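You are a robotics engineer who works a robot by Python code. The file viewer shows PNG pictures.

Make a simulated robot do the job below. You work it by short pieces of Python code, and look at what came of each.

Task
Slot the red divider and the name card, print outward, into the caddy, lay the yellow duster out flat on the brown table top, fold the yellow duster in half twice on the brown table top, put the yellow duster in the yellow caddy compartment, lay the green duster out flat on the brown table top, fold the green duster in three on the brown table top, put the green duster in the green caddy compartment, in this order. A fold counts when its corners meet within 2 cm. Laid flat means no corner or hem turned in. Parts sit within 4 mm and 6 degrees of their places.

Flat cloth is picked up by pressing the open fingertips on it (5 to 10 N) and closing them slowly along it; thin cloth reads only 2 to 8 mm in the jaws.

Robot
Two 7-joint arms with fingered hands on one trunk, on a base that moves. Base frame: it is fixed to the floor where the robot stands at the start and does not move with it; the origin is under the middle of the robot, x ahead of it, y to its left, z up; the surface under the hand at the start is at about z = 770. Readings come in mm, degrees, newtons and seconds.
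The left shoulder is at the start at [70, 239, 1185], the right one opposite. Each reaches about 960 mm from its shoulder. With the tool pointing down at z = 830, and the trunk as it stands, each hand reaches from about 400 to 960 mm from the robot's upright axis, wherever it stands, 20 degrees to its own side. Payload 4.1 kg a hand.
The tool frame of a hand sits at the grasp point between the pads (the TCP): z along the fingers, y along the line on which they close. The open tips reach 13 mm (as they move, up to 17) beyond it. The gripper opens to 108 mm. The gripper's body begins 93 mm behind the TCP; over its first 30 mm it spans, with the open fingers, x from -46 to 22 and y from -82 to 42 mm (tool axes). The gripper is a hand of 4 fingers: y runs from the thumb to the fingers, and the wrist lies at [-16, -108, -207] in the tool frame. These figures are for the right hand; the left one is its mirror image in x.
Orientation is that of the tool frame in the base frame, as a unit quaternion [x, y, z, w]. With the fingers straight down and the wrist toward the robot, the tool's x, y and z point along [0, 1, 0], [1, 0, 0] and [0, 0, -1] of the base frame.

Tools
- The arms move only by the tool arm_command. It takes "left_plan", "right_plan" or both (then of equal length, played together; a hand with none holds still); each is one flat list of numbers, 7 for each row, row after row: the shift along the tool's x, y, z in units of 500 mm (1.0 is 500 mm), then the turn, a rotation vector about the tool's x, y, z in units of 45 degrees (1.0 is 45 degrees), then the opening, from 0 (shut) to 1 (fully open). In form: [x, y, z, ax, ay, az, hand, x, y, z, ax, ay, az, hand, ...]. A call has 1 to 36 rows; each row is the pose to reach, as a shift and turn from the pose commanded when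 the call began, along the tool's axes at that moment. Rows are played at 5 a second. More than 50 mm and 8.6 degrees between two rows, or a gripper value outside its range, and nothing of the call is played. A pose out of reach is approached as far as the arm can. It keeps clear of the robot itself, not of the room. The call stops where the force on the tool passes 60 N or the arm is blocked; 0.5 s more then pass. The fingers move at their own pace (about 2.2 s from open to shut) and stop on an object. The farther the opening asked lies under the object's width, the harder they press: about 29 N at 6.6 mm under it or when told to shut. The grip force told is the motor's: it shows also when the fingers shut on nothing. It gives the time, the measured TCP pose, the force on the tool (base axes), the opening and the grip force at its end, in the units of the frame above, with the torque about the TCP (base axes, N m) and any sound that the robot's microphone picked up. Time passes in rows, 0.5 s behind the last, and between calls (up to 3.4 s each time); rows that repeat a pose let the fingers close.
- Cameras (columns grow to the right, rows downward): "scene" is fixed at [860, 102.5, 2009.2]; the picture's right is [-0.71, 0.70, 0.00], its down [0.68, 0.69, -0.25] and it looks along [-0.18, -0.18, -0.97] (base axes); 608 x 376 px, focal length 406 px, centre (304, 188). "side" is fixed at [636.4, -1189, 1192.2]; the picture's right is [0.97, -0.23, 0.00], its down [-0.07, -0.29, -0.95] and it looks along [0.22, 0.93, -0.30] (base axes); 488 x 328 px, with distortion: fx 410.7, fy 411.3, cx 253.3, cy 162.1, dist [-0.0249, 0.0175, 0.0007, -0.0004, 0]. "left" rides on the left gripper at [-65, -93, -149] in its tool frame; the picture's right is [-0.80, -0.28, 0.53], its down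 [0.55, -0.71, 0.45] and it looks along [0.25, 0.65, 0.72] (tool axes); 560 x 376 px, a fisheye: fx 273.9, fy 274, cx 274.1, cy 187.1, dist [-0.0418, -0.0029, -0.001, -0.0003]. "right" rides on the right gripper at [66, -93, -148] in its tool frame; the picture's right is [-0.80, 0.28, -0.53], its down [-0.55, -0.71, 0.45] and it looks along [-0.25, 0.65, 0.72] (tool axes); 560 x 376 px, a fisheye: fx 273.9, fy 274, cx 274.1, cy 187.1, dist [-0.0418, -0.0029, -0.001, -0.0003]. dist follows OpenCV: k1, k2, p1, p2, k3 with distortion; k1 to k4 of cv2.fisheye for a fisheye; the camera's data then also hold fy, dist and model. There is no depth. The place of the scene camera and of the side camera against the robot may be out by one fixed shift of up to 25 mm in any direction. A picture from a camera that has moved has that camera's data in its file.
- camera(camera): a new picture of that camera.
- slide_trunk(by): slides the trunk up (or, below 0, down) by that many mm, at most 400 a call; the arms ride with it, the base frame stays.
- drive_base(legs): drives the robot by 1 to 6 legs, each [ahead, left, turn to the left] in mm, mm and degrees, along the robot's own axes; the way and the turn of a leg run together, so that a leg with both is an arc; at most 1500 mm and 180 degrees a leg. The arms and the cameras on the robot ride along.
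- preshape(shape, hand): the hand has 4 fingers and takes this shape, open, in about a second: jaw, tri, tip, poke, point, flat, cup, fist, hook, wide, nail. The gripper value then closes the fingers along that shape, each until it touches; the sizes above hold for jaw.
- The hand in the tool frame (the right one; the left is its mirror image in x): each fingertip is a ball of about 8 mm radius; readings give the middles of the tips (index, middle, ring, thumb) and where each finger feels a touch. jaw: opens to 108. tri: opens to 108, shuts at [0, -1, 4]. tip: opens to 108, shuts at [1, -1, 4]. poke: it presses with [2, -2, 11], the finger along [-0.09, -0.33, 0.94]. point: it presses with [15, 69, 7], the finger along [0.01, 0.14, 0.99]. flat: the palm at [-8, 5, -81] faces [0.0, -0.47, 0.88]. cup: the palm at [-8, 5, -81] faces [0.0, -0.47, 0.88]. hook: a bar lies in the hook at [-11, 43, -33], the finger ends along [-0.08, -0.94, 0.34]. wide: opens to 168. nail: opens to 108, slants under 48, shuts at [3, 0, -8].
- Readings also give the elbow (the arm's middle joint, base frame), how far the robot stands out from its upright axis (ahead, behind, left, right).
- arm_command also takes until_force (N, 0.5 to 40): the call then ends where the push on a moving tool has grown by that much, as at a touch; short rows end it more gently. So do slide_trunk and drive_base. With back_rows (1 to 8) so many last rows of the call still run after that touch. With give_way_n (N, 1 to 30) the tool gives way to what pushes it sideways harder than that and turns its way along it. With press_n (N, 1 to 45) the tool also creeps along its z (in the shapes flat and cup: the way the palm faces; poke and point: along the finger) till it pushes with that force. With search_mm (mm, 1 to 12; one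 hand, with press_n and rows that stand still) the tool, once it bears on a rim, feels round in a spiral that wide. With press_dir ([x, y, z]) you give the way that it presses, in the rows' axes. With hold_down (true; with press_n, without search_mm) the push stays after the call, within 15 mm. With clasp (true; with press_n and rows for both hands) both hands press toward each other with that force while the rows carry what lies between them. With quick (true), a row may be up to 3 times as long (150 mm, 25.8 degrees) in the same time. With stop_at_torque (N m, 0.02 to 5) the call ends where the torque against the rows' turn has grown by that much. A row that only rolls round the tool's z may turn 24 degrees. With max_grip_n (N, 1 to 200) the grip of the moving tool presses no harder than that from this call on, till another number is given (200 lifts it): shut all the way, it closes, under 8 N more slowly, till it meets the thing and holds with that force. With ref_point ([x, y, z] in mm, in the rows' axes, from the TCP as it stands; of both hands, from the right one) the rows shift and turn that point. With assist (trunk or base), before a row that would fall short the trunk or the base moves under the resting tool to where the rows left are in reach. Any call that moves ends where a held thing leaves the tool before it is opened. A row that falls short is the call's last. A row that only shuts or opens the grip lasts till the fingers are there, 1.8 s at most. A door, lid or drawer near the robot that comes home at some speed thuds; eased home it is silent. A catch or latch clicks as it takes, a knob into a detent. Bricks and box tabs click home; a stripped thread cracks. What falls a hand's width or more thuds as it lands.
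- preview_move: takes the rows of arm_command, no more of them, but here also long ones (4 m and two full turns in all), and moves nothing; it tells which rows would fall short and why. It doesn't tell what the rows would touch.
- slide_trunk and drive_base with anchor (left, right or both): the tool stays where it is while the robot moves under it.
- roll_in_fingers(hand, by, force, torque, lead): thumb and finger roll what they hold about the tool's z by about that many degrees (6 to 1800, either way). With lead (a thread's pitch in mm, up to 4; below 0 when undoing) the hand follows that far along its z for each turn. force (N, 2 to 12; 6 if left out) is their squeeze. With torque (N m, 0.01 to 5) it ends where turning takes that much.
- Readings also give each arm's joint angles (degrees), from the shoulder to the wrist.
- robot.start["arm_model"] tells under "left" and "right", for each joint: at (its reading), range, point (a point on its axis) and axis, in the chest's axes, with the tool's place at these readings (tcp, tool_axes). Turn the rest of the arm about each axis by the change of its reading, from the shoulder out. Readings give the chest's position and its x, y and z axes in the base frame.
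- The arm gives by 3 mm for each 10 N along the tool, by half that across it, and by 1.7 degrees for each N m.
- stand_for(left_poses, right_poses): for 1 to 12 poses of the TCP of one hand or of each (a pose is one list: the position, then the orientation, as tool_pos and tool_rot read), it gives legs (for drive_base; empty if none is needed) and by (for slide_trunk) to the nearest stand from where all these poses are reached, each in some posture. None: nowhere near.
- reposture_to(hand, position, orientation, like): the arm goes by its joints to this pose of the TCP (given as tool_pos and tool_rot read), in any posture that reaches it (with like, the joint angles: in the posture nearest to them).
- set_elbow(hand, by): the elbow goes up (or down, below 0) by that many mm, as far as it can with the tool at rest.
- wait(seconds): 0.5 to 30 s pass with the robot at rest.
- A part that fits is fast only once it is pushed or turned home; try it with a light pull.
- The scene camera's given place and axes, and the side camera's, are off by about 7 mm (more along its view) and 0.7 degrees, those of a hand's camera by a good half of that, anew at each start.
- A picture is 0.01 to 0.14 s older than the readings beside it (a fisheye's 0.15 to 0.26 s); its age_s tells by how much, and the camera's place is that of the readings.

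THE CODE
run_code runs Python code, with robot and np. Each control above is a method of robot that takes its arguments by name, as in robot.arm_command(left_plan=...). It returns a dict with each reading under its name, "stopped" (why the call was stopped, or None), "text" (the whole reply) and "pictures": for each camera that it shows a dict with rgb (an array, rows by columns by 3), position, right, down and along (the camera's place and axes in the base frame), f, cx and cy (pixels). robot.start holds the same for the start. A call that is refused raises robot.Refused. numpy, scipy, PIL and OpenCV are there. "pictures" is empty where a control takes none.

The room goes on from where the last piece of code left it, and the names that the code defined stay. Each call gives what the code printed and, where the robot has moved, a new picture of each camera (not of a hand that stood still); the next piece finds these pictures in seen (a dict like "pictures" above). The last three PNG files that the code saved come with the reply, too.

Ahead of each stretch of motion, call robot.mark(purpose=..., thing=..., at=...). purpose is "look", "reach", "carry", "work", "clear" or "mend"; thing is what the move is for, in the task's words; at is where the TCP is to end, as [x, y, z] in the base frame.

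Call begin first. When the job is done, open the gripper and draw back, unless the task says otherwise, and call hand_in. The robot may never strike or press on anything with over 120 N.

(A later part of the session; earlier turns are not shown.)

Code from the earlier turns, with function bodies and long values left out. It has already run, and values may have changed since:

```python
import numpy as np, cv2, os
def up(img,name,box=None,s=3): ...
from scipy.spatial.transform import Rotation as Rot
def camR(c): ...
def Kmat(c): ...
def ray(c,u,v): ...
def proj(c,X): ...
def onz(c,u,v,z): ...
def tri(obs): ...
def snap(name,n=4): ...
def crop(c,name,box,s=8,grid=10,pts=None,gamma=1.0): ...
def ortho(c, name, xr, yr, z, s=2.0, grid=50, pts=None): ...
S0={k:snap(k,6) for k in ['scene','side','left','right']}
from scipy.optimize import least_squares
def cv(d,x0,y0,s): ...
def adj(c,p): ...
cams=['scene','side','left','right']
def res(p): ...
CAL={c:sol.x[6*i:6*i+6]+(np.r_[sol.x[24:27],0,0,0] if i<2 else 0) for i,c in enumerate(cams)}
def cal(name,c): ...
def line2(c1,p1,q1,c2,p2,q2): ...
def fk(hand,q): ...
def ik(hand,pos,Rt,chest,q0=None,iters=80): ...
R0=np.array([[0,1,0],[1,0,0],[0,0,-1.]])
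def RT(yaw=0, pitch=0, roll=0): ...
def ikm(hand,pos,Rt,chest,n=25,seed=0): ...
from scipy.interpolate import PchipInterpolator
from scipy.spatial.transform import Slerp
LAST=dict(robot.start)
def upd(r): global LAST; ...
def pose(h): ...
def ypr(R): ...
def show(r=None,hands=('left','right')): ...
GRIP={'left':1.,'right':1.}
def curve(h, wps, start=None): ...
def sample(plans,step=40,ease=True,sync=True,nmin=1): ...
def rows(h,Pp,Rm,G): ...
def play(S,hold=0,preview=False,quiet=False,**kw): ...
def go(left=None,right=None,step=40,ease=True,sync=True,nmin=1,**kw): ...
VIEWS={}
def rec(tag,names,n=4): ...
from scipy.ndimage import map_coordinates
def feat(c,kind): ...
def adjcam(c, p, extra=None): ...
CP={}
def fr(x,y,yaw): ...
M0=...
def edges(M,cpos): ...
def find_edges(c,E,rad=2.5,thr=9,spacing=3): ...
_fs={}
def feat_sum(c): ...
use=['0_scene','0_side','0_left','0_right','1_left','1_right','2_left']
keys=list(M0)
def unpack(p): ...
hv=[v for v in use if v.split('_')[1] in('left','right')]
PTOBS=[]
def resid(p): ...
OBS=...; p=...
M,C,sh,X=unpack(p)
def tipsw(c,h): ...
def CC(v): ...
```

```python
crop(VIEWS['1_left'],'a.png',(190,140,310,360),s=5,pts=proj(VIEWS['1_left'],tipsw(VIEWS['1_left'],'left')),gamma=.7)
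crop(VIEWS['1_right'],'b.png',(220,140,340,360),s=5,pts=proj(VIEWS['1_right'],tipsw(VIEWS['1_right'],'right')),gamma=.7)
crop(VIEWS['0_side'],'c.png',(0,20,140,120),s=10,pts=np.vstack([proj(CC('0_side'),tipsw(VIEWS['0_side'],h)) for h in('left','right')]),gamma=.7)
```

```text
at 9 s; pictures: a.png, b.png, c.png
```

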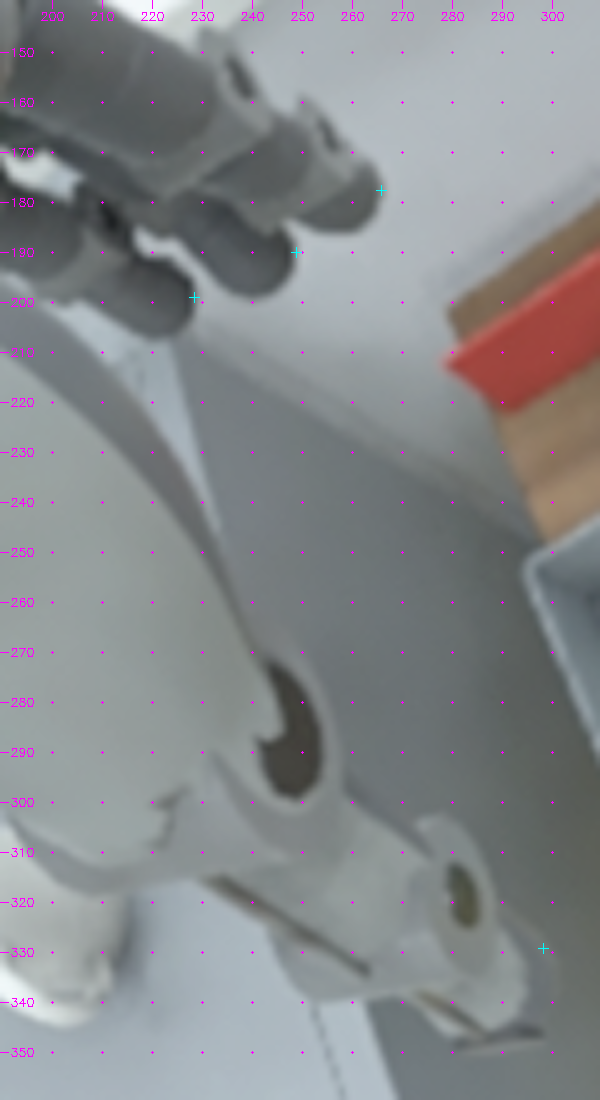

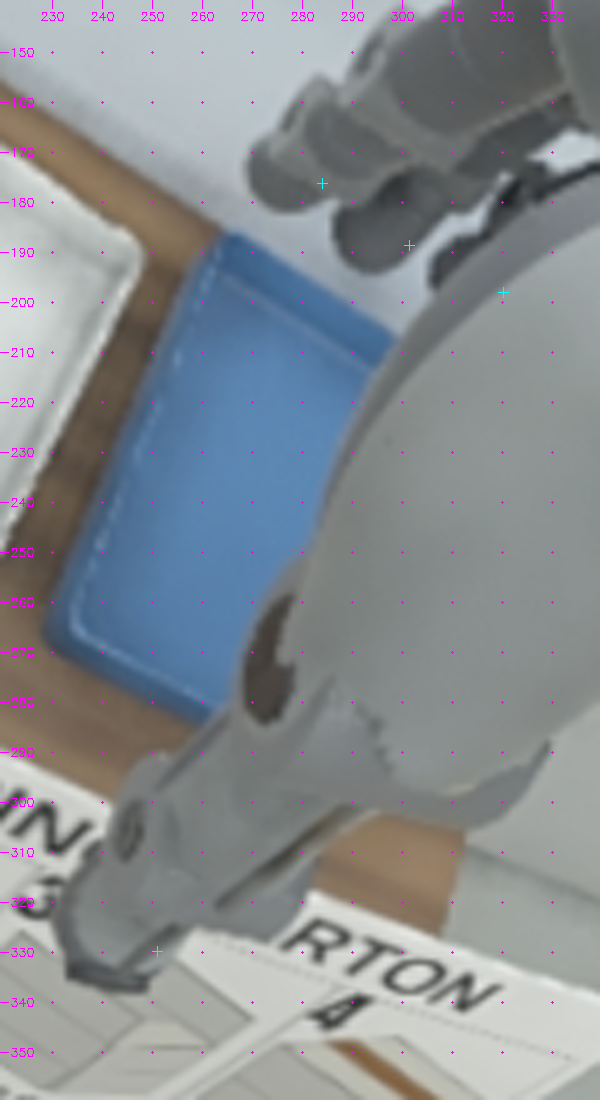

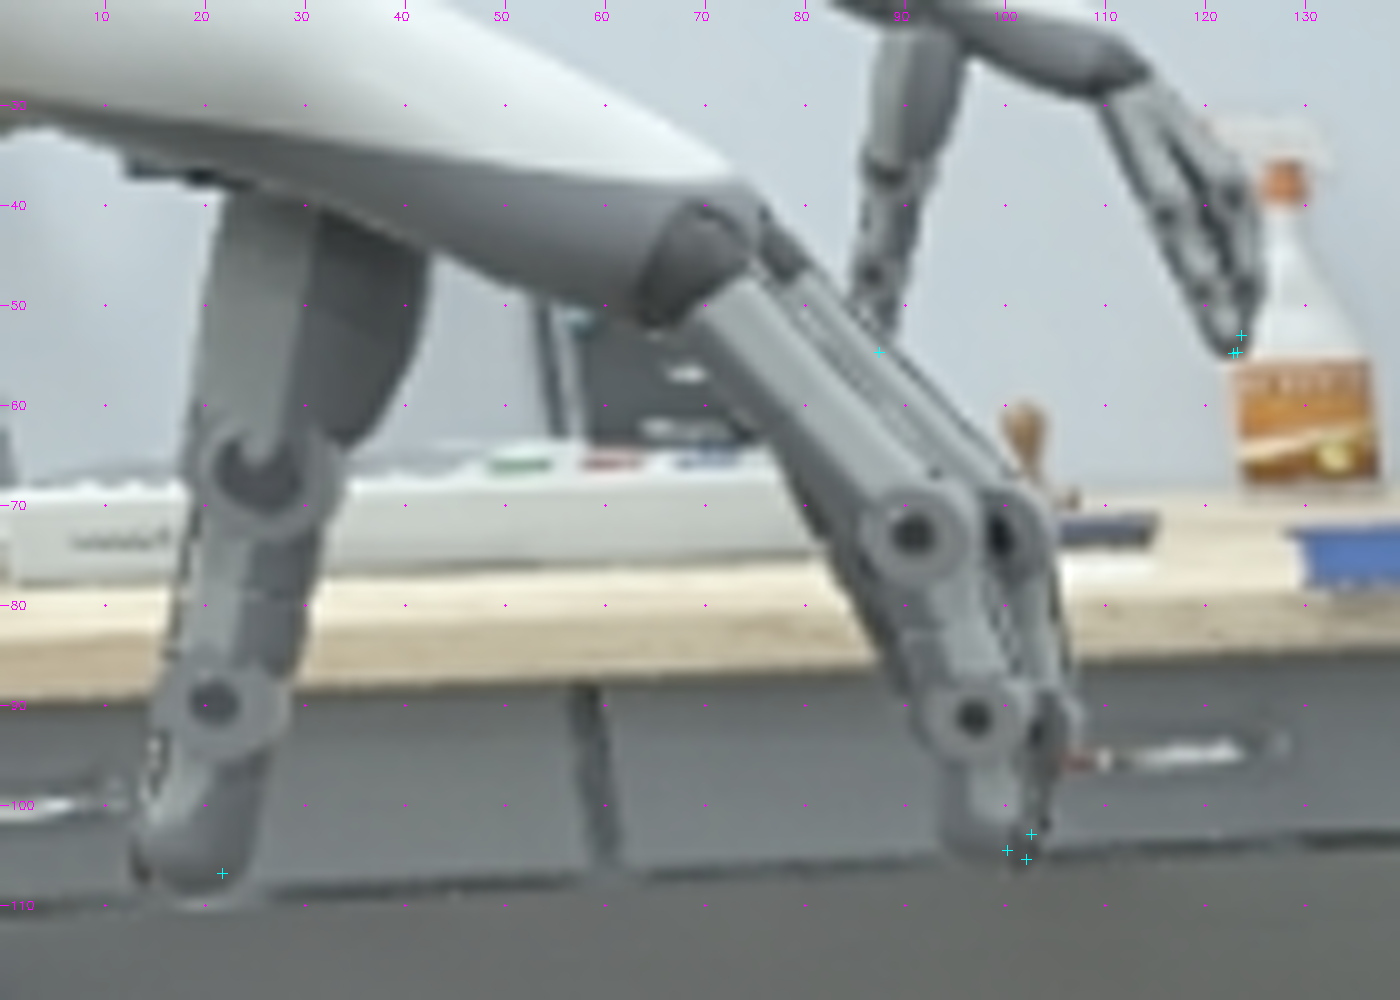

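```python
PTOBS=[]
def addtips(v,h,d,sg):
    W=tipsw(VIEWS[v],h)
    for i,uv in d.items(): PTOBS.append((v,W[i],np.array(uv,float),sg*(2.5 if i==3 and VIEWS[v]['name'] in('left','right') else 1)))
addtips('1_left','left',{0:(257,177.5),1:(240,190),2:(220.5,199),3:(290,333)},1.0)
addtips('2_left','left',{0:(269,207.5),1:(248,220.5)},1.0)
addtips('1_right','right',{0:(277.5,173.5),1:(294.5,185.5),2:(313.5,194),3:(241,322)},1.0)
addtips('0_side','right',{3:(19.5,105),2:(98,102)},.6)
addtips('0_side','left',{1:(122.3,53)},.6)
addtips('2_side','left',{3:(227.7,106.3),0:(246.6,106.8),2:(232,83)},.6)
addtips('1_scene','left',{0:(293,215.5),1:(298.5,221),2:(306.5,226.5)},1.2)
def rob(r): return np.sign(r)*np.sqrt(np.log1p(r*r))
def resid(p):
    M,C,sh,X=unpack(p); r=[]
    for k in cams:
        if k in('scene','side'):
            d=C[k][:3]-camR(S0[k]).T@sh; r+=list(d/np.array([5,5,10]))+list(C[k][3:]/.5)
        else: r+=list(C[k][:3]/np.array([4,4,7]))+list(C[k][3:]/.35)
    r+=list(sh/12); r.append((M['dt']-2)/.7)
    for v in hv: r+=list(X[v][:3]/.7)+list(X[v][3:]/.08)
    r=[np.array(r)]
    for v in use:
        c=adjcam(VIEWS[v],C[VIEWS[v]['name']],X.get(v)); E=edges(M,VIEWS[v]['position']); o=OBS[v]
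        if not o: continue
        XX=np.array([E[i][1]+(E[i][2]-E[i][1])*s for i,s,_,_ in o])
        r.append(.6*rob(((proj(c,XX)-np.array([a[2] for a in o]))*np.array([a[3] for a in o])).sum(1)/.3))
    for v,Xw,uv,sg in PTOBS:
        c=adjcam(VIEWS[v],C[VIEWS[v]['name']]); r.append((proj(c,Xw)-uv)/sg)
    return np.concatenate(r)
sol=least_squares(resid,p,max_nfev=30); p=sol.x
M,C,sh,X=unpack(p); print({k:round(float(v),2) for k,v in M.items()}); print({k:v.round(2) for k,v in C.items()},sh.round(1)); print({k:v.round(2) for k,v in X.items()})
print(sol.fun[-2*len(PTOBS):].reshape(-1,2).round(1).tolist())
cov=np.linalg.inv(sol.jac.T@sol.jac); print(np.sqrt(np.diag(cov))[:len(keys)].round(2))
```

```text
{'cx': 700.8, 'cy': -18.64, 'cyaw': 1.68, 'zf': 776.14, 'a0': 10.11, 'a1': 172.39, 'hw': 145.54, 'bw': 17.82, 'dx': 1002.23, 'dy': -9.8, 'dyaw': 1.64, 'dl': 153.96, 'dz0': 780.61, 'dz1': 848.64, 'dtw': 28.69, 'dz2': 878.31, 'dt': 2.98}
{'scene': array([14.42, 10.87, -5.53, -0.06,  0.94, -0.13]), 'side': array([ 1.42, -6.82, 13.82, -0.72,  0.02,  0.2 ]), 'left': array([ 5.9 , -0.77,  5.32, -0.21, -0.03,  0.02]), 'right': array([ 6.09,  1.44, -5.43, -0.34, -0.21, -0.06])} [ 1.3 15.2  2.1]
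{'0_left': array([ 0.26, -0.2 ,  0.51, -0.02, -0.01, -0.04]), '0_right': array([-0.21,  0.03, -0.03,  0.01,  0.04,  0.01]), '1_left': array([-0.09,  0.54, -0.58,  0.04,  0.01,  0.05]), '1_right': array([ 0.08, -0.04,  0.03, -0.  , -0.01, -0.02]), '2_left': array([ 0.52, -0.27,  0.7 ,  0.01, -0.04,  0.01])}
[[1.5, -0.2], [1.3, -0.0], [0.2, 0.1], [-0.4, 0.3], [-1.5, 1.3], [0.2, -0.3], [0.0, -0.4], [0.3, -0.2], [-0.3, 0.6], [0.7, -0.1], [0.5, -0.6], [-0.3, 0.6], [-0.2, 0.5], [1.1, -0.9], [0.2, -1.0], [0.4, -0.8], [-0.1, -1.0], [0.7, 0.1], [-0.5, 1.0]]
[0.68 0.8  0.1  0.87 0.06 0.25 0.22 0.07 0.89 0.76 0.12 0.35 1.05 0.87
 0.32 0.87 0.23]
at 9 s; pictures: none, as the robot has not moved
```

```python
CPF={k:v.copy() for k,v in C.items()}; MF=dict(M)
def cc(c): return adjcam(c,CPF[c['name']])
SC=cc(VIEWS['0_scene']); SD=cc(VIEWS['0_side'])
print('sill',line2(SC,(0,103),(250,373),SD,(248.5,55.5),(487,118)))
robot.mark(purpose='reach',thing='red divider',at=[1002.2,-9.8,868])
w=[((960,-9.5,930),RT(1.65),.36),((1000,-9.8,903),RT(1.65),.33),((1002.2,-9.8,868),RT(1.65),.3)]
r=go(left=w,step=30,preview=True)
if 'every row is in reach' in r['text']:
    go(left=w,step=30)
    rec('3',['scene','side','left'])
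    up(VIEWS['3_left']['rgb'],'a.png',s=3)
    crop(VIEWS['3_side'],'b.png',(240,90,320,190),s=10)
```

```text
sill [[1062. -600. 1079.]
 [1048.    0. 1078.]]
preview: 8 rows; every row is in reach
left fingertips at the last pose, as now bent (base frame): [[1028.0, -18.0, 863.0], [1028.0, 1.0, 863.0], [994.0, 17.0, 928.0], [975.0, -9.0, 864.0]]
t 11.2 stopped None
  left [1000.6  -10.8  868.6] ypr [ 1.8 -0.   0. ] F [0.1, -1.2, -0.6] M [-0.01, 0.0, -0.02] w 34.6 g 0.1 q [43, 45, -33, 53, -126, 47, -172] elb [567, 64, 1137]
  > left joints allow a turn about the tool's z of: [0.0, -90.0]
at 11 s; pictures: scene, left, side, a.png, b.png
```

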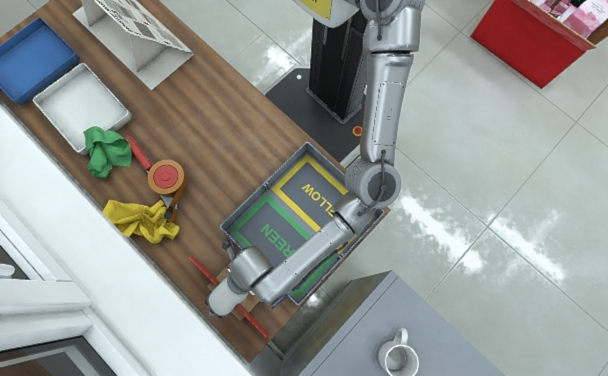

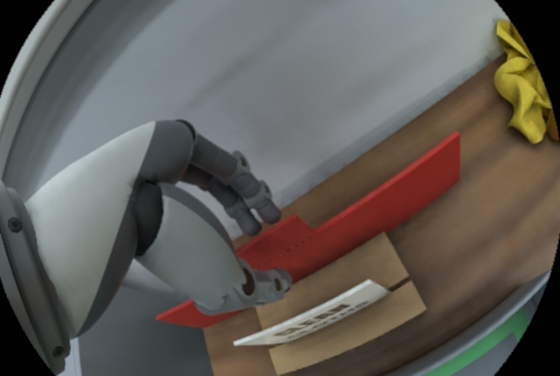

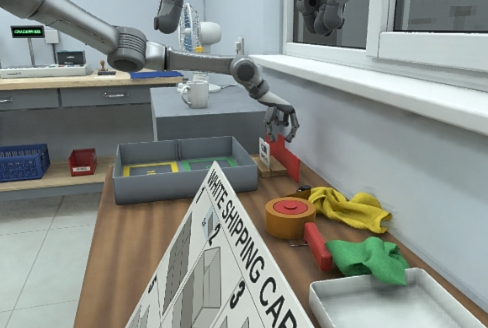

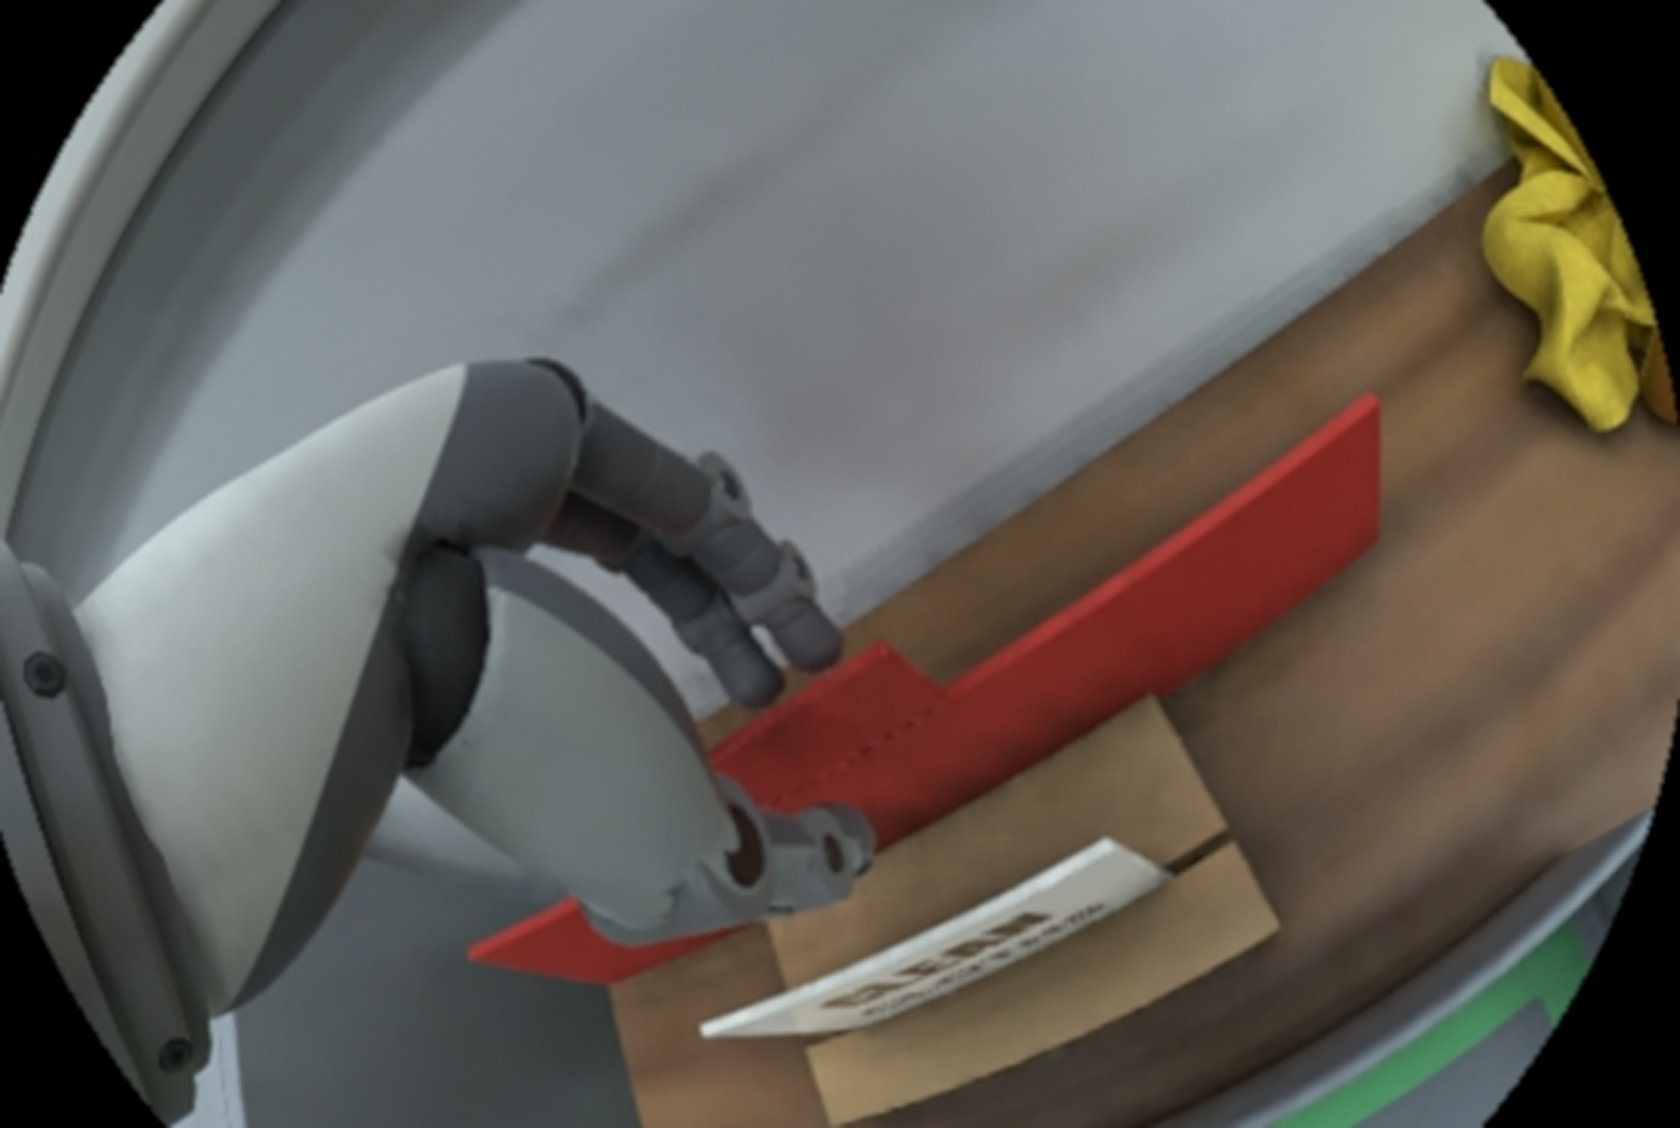

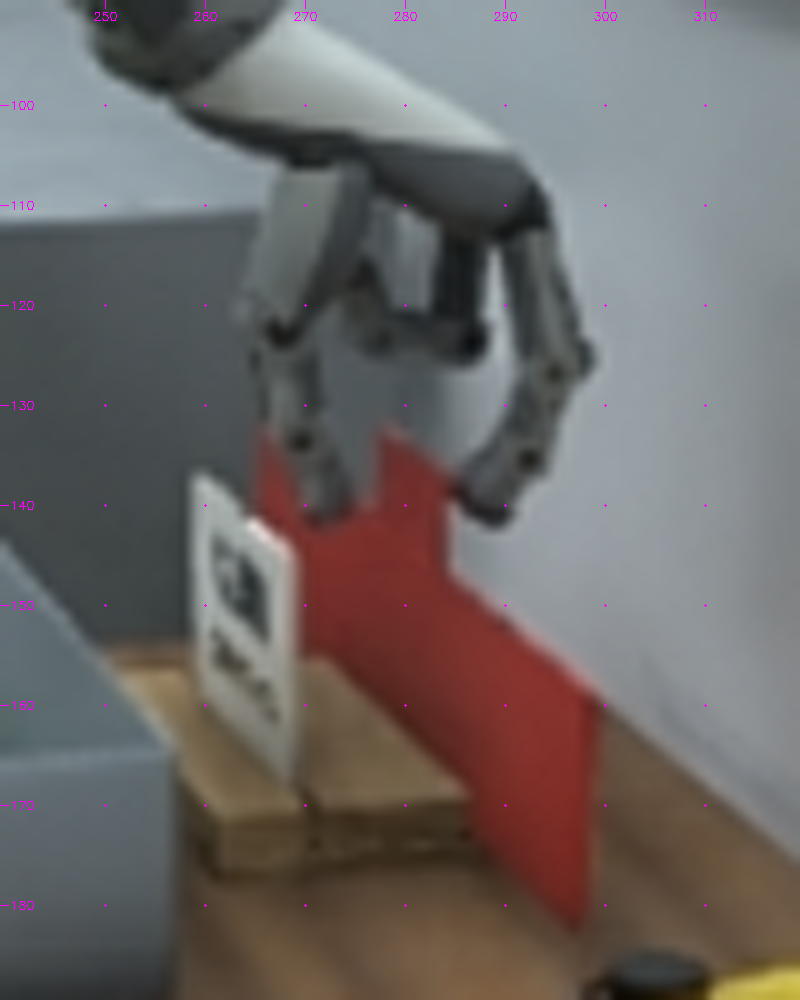

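```python
use.append('3_left'); hv.append('3_left'); p=np.r_[p,np.zeros(6)]
addtips('3_left','left',{0:(270.5,213),1:(251,226)},1.0)
for rad in (3,1.5):
    M,C,sh,X=unpack(p)
    OBS={v:find_edges(adjcam(VIEWS[v],C[VIEWS[v]['name']],X.get(v)),edges(M,VIEWS[v]['position']),rad) for v in use}
    sol=least_squares(resid,p,max_nfev=20); p=sol.x
M,C,sh,X=unpack(p); print({k:round(float(v),2) for k,v in M.items()}); print({k:v.round(2) for k,v in C.items()},sh.round(1)); print({k:v.round(2) for k,v in X.items()})
CPF={k:v.copy() for k,v in C.items()}; MF=dict(M)
robot.mark(purpose='reach',thing='red divider',at=[M['dx'],M['dy'],868])
tgt=np.array([M['dx']+.3,M['dy'],868.3])
go(left=[(tgt,RT(1.65),0.0)],hold=4)
print(LAST['text'])
rec('4',['side','left'])
up(VIEWS['4_left']['rgb'],'a.png',s=3)
```

```text
{'cx': 700.97, 'cy': -19.33, 'cyaw': 1.72, 'zf': 775.78, 'a0': 10.12, 'a1': 172.46, 'hw': 145.59, 'bw': 17.82, 'dx': 1002.17, 'dy': -9.98, 'dyaw': 1.75, 'dl': 154.41, 'dz0': 780.41, 'dz1': 848.74, 'dtw': 28.97, 'dz2': 878.51, 'dt': 2.71}
{'scene': array([15.62, 11.03, -5.15, -0.04,  0.85, -0.16]), 'side': array([ 1.6 , -7.38, 13.51, -0.76,  0.02,  0.17]), 'left': array([ 6.  , -1.38,  5.23, -0.26,  0.01,  0.04]), 'right': array([ 5.94,  1.64, -5.12, -0.3 , -0.17, -0.09])} [ 1.1 15.8  2.4]
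{'0_left': array([ 0.08,  0.  ,  0.59, -0.03, -0.02, -0.02]), '0_right': array([-0.23, -0.03, -0.06, -0.  ,  0.04,  0.01]), '1_left': array([ 0.11,  0.53, -0.87,  0.02, -0.02,  0.1 ]), '1_right': array([ 0.1 , -0.02,  0.05,  0.  , -0.02, -0.02]), '2_left': array([ 0.68, -0.32,  0.22, -0.01, -0.07,  0.05]), '3_left': array([-0.1 , -0.06,  0.84,  0.05,  0.07, -0.13])}
t 12.6 stopped None
  left [1003.9   -9.2  866.6] ypr [ 1.8 -0.   0. ] F [0.7, 0.6, -1.0] M [0.03, -0.01, -0.01] w 8.4 g 0.1 q [44, 45, -35, 52, -125, 46, -172] elb [568, 67, 1140]
  > left joints allow a turn about the tool's z of: [0.0, -90.0]
t: 12.6
left_tool_pos: [1003.9, -9.2, 866.6]
left_tool_rot: [0.696, 0.718, 0.0, 0.0]
left_contact_force: [0.7, 0.6, -1.0]
left_mean force: [-0.01, 0.1, -0.32]
left_moment: [0.03, -0.01, -0.01]
left_width: 8.4
left_grip_force: 0.1
left_shape: tri
left_fingertips: [[-9.2, 9.9, 3.5], [8.8, 9.0, 4.2], [26.5, -7.2, -60.0], [0.2, -14.5, 3.0]]
left_joint angles: [43.9, 45.4, -35.2, 51.8, -124.6, 45.7, -172.1]
left_elbow: [567.9, 66.8, 1140.3]
right_tool_pos: [714.7, -840.9, 1197.6]
right_tool_rot: [0.706, 0.709, -0.001, -0.001]
right_contact_force: [-0.2, -0.5, -0.3]
right_mean force: [-0.19, -0.03, 0.29]
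right_moment: [0.0, 0.0, -0.01]
right_width: 107.6
right_grip_force: 0.1
right_shape: jaw
right_fingertips: [[8.7, 61.4, 3.6], [-10.2, 62.4, 4.6], [-27.5, 61.6, -0.1], [-6.5, -61.0, 1.8]]
right_joint angles: [-1.7, 146.4, -29.1, 134.4, 49.1, -5.3, 87.5]
right_elbow: [333.4, -864.3, 1617.0]
left joints allow a turn about the tool's z of: [0.0, -90.0]
trunk travel left (down, up): [-812.0, 128.0]
robot x, y, heading: [225.3, -396.5, 0.2]
stands out: [830.0, 289.0, 547.0, 543.0]
chest position: [232.4, -400.6, 1305.1]
chest axes: [[1.0, 0.0034, -0.0035], [-0.0034, 1.0, 0.0001], [0.0035, 0.0, 1.0]]
at 13 s; pictures: scene, left, side, a.png
```

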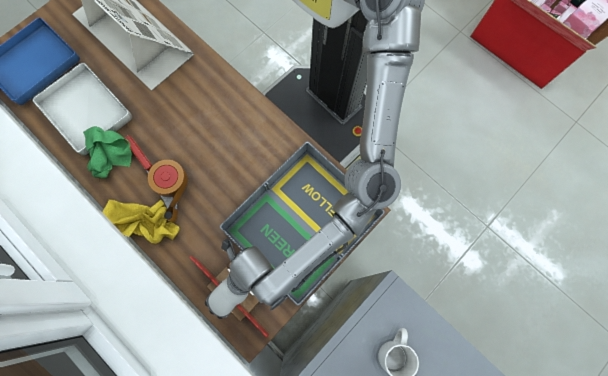

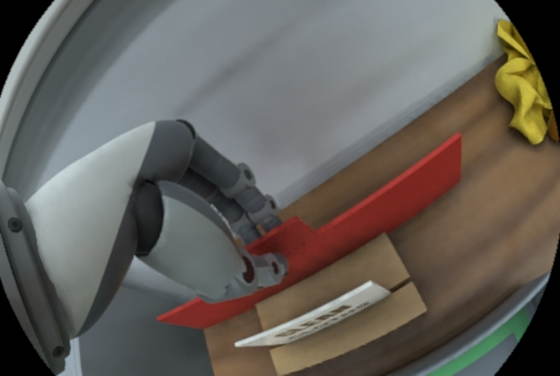

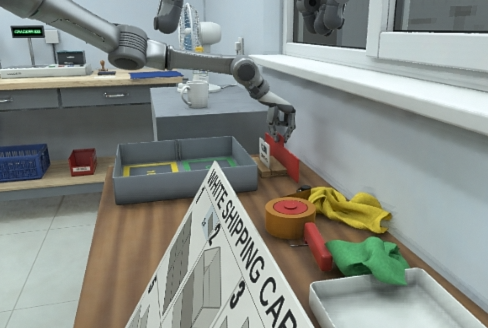

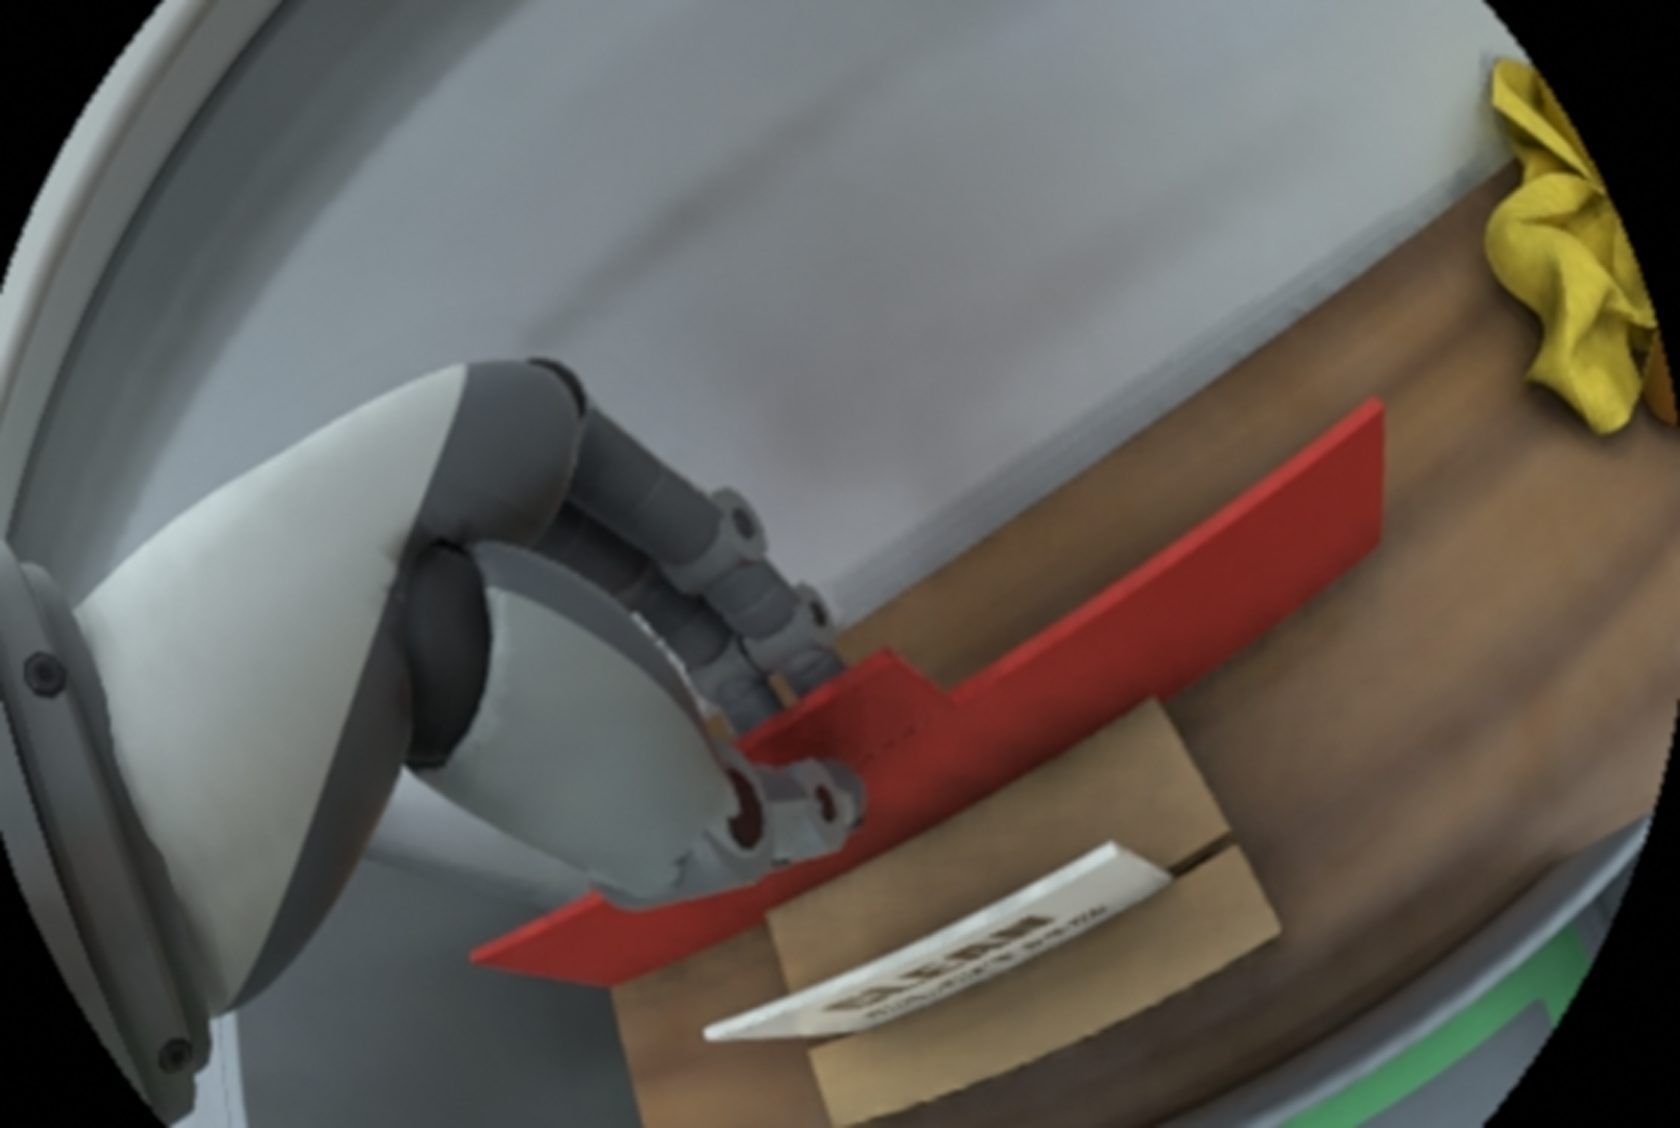

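```python
r=robot.camera(camera='left'); print([k for k in r]); print(r['text'][:600])
r=upd(robot.wait(seconds=0.5)); show(r,('left',)); print([l for l in r['text'].split('\n') if l.startswith('left')])
```

```text
['stopped', 'text', 'taken', 'pictures']
taken
t 13.2 stopped None
  left [1004.    -9.2  866.2] ypr [ 1.8 -0.   0. ] F [0.0, -0.4, 0.5] M [0.03, -0.03, -0.05] w 1.1 g 28.8 q [44, 45, -35, 52, -125, 46, -172] elb [568, 67, 1140]
['left_tool_pos: [1004.0, -9.2, 866.2]', 'left_tool_rot: [0.696, 0.718, 0.0, 0.0]', 'left_contact_force: [0.0, -0.4, 0.5]', 'left_mean force: [0.22, 0.21, 0.51]', 'left_moment: [0.03, -0.03, -0.05]', 'left_width: 1.1', 'left_grip_force: 28.8', 'left_shape: tri', 'left_fingertips: [[-7.4, 5.0, 4.3], [9.0, 5.0, 3.8], [27.1, -6.5, -62.1], [-1.3, -9.9, 3.0]]', 'left_touch: [[-5.5, 0.3, 3.9], [8.9, 0.4, 4.4], -, [-1.1, -4.2, 3.3]]', 'left_joint angles: [43.9, 45.4, -35.2, 51.8, -124.6, 45.7, -172.1]', 'left_elbow: [567.9, 66.8, 1140.3]']
at 13 s; pictures: scene, left, side
```

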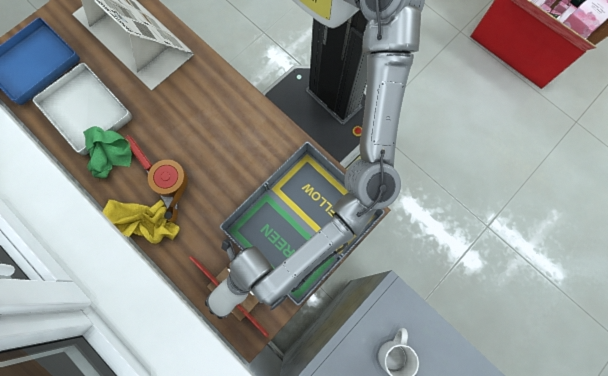

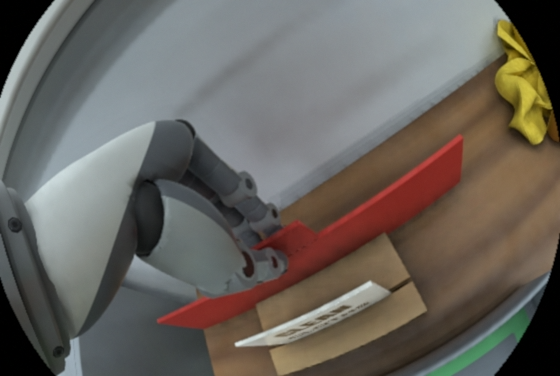

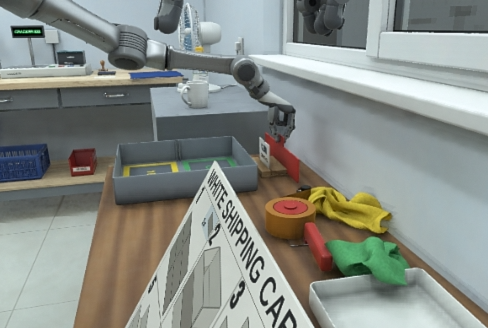

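```python
EST={'left':(np.array([1003.7,-9.2,866.9]),Rot.from_quat(LAST['left_tool_rot']).as_matrix()),'right':(np.array([715.3,-841.5,1197.5]),Rot.from_quat(LAST['right_tool_rot']).as_matrix())}
def meas(h): return np.array(LAST[h+'_tool_pos'],float), Rot.from_quat(LAST[h+'_tool_rot']).as_matrix()
def pose(h): return EST[h]
def blend(h,pred=None):
    m,Rm=meas(h); pp,Rp=pred or EST[h]
    if np.linalg.norm(m-pp)<4.0: pos=pp+.3*(m-pp)
    else: pos=m
    dv=Rot.from_matrix(Rp.T@Rm).as_rotvec()
    R=Rp@Rot.from_rotvec(.3*dv).as_matrix() if np.degrees(np.linalg.norm(dv))<.6 else Rm
    EST[h]=(pos,R)
def resync():
    for h in('left','right'): EST[h]=meas(h)
def play(S,hold=0,preview=False,quiet=False,**kw):
    args={}
    for h,(Pp,Rm,G) in S.items():
        if hold: Pp=np.concatenate([Pp,[Pp[-1]]*hold]); Rm=np.concatenate([Rm,[Rm[-1]]*hold]); G=np.r_[G,[G[-1]]*hold]
        args[h+'_plan']=rows(h,Pp,Rm,G)
    if preview:
        r=robot.preview_move(**args); t=r['text']
        print('preview:',len(Pp),'rows;','\n'.join(l for l in t.split('\n') if 'fingertips at the last' not in l)); return 'every row is in reach' in t
    r=upd(robot.arm_command(**args,**kw))
    for h in('left','right'):
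        if h in S:
            GRIP[h]=float(S[h][2][-1])
            if r['stopped'] or 'press_n' in kw or 'give_way_n' in kw: EST[h]=meas(h)
            else: blend(h,(S[h][0][-1],S[h][1][-1]))
        else: blend(h)
    if not quiet: show(r,tuple(S))
    return r
def show(r=None,hands=('left','right')):
    r=r or LAST
    print('t',r.get('t'),'stopped',r.get('stopped'))
    for h in hands:
        p_,R=meas(h)
        print(' ',h,p_.round(1),'est',EST[h][0].round(1),'ypr',ypr(R).round(1),'F',r.get(h+'_mean force',LAST[h+'_contact_force']),'M',LAST[h+'_moment'],'w',LAST[h+'_width'],'g',LAST[h+'_grip_force'],'q',np.round(LAST[h+'_joint angles']).astype(int).tolist(),'elb',np.round(LAST[h+'_elbow']).astype(int).tolist())
        if h+'_touch' in r: print('    touch',r[h+'_touch'])
    known=('t:','left_','right_','trunk travel','robot x','stands out','chest ')
    for l in r.get('text','').split('\n'):
        if l and not l.startswith(known): print('  >',l)
def safe(left=None,right=None,step=40,ease=True,sync=True,nmin=1,**kw):
    plans={h:w for h,w in(('left',left),('right',right)) if w is not None}
    S=sample(plans,step,ease,sync,nmin)
    if play(S,preview=True): return play(S,**kw)
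    print('NOT PLAYED')
robot.mark(purpose='carry',thing='red divider',at=[703,-18.6,946])
R1=RT(1.75)
safe(left=[((1003.7,-9.2,880),R1),((1002.5,-9.2,897),R1),((980,-10,945),R1),((955,-11,968),R1),((860,-14,972),R1),((730,-18,962),R1),((703,-18.6,946),R1)],step=30)
rec('5',['scene','side','left'],6)
up(VIEWS['5_left']['rgb'],'a.png',s=3)
crop(VIEWS['5_side'],'b.png',(140,70,240,190),s=10)
crop(VIEWS['5_scene'],'c.png',(240,160,370,280),s=9)
```

```text
preview: 14 rows; every row is in reach
t 16.6 stopped None
  left [701.9 -18.  946.6] est [702.7 -18.4 946.2] ypr [ 1.8 -0.  -0.2] F [-0.2, -0.7, -0.1] M [0.02, 0.03, -0.01] w 0.3 g 29.2 q [11, 83, -27, 122, -134, 54, -128] elb [361, 213, 1256]
    touch [[-7.9, 0.6, 3.9], [10.3, -0.3, 3.1], None, [-0.1, -3.6, 2.8]]
  > left joints allow a turn about the tool's z of: [20.0, -320.0]
at 17 s; pictures: scene, left, side, a.png, b.png, c.png
```

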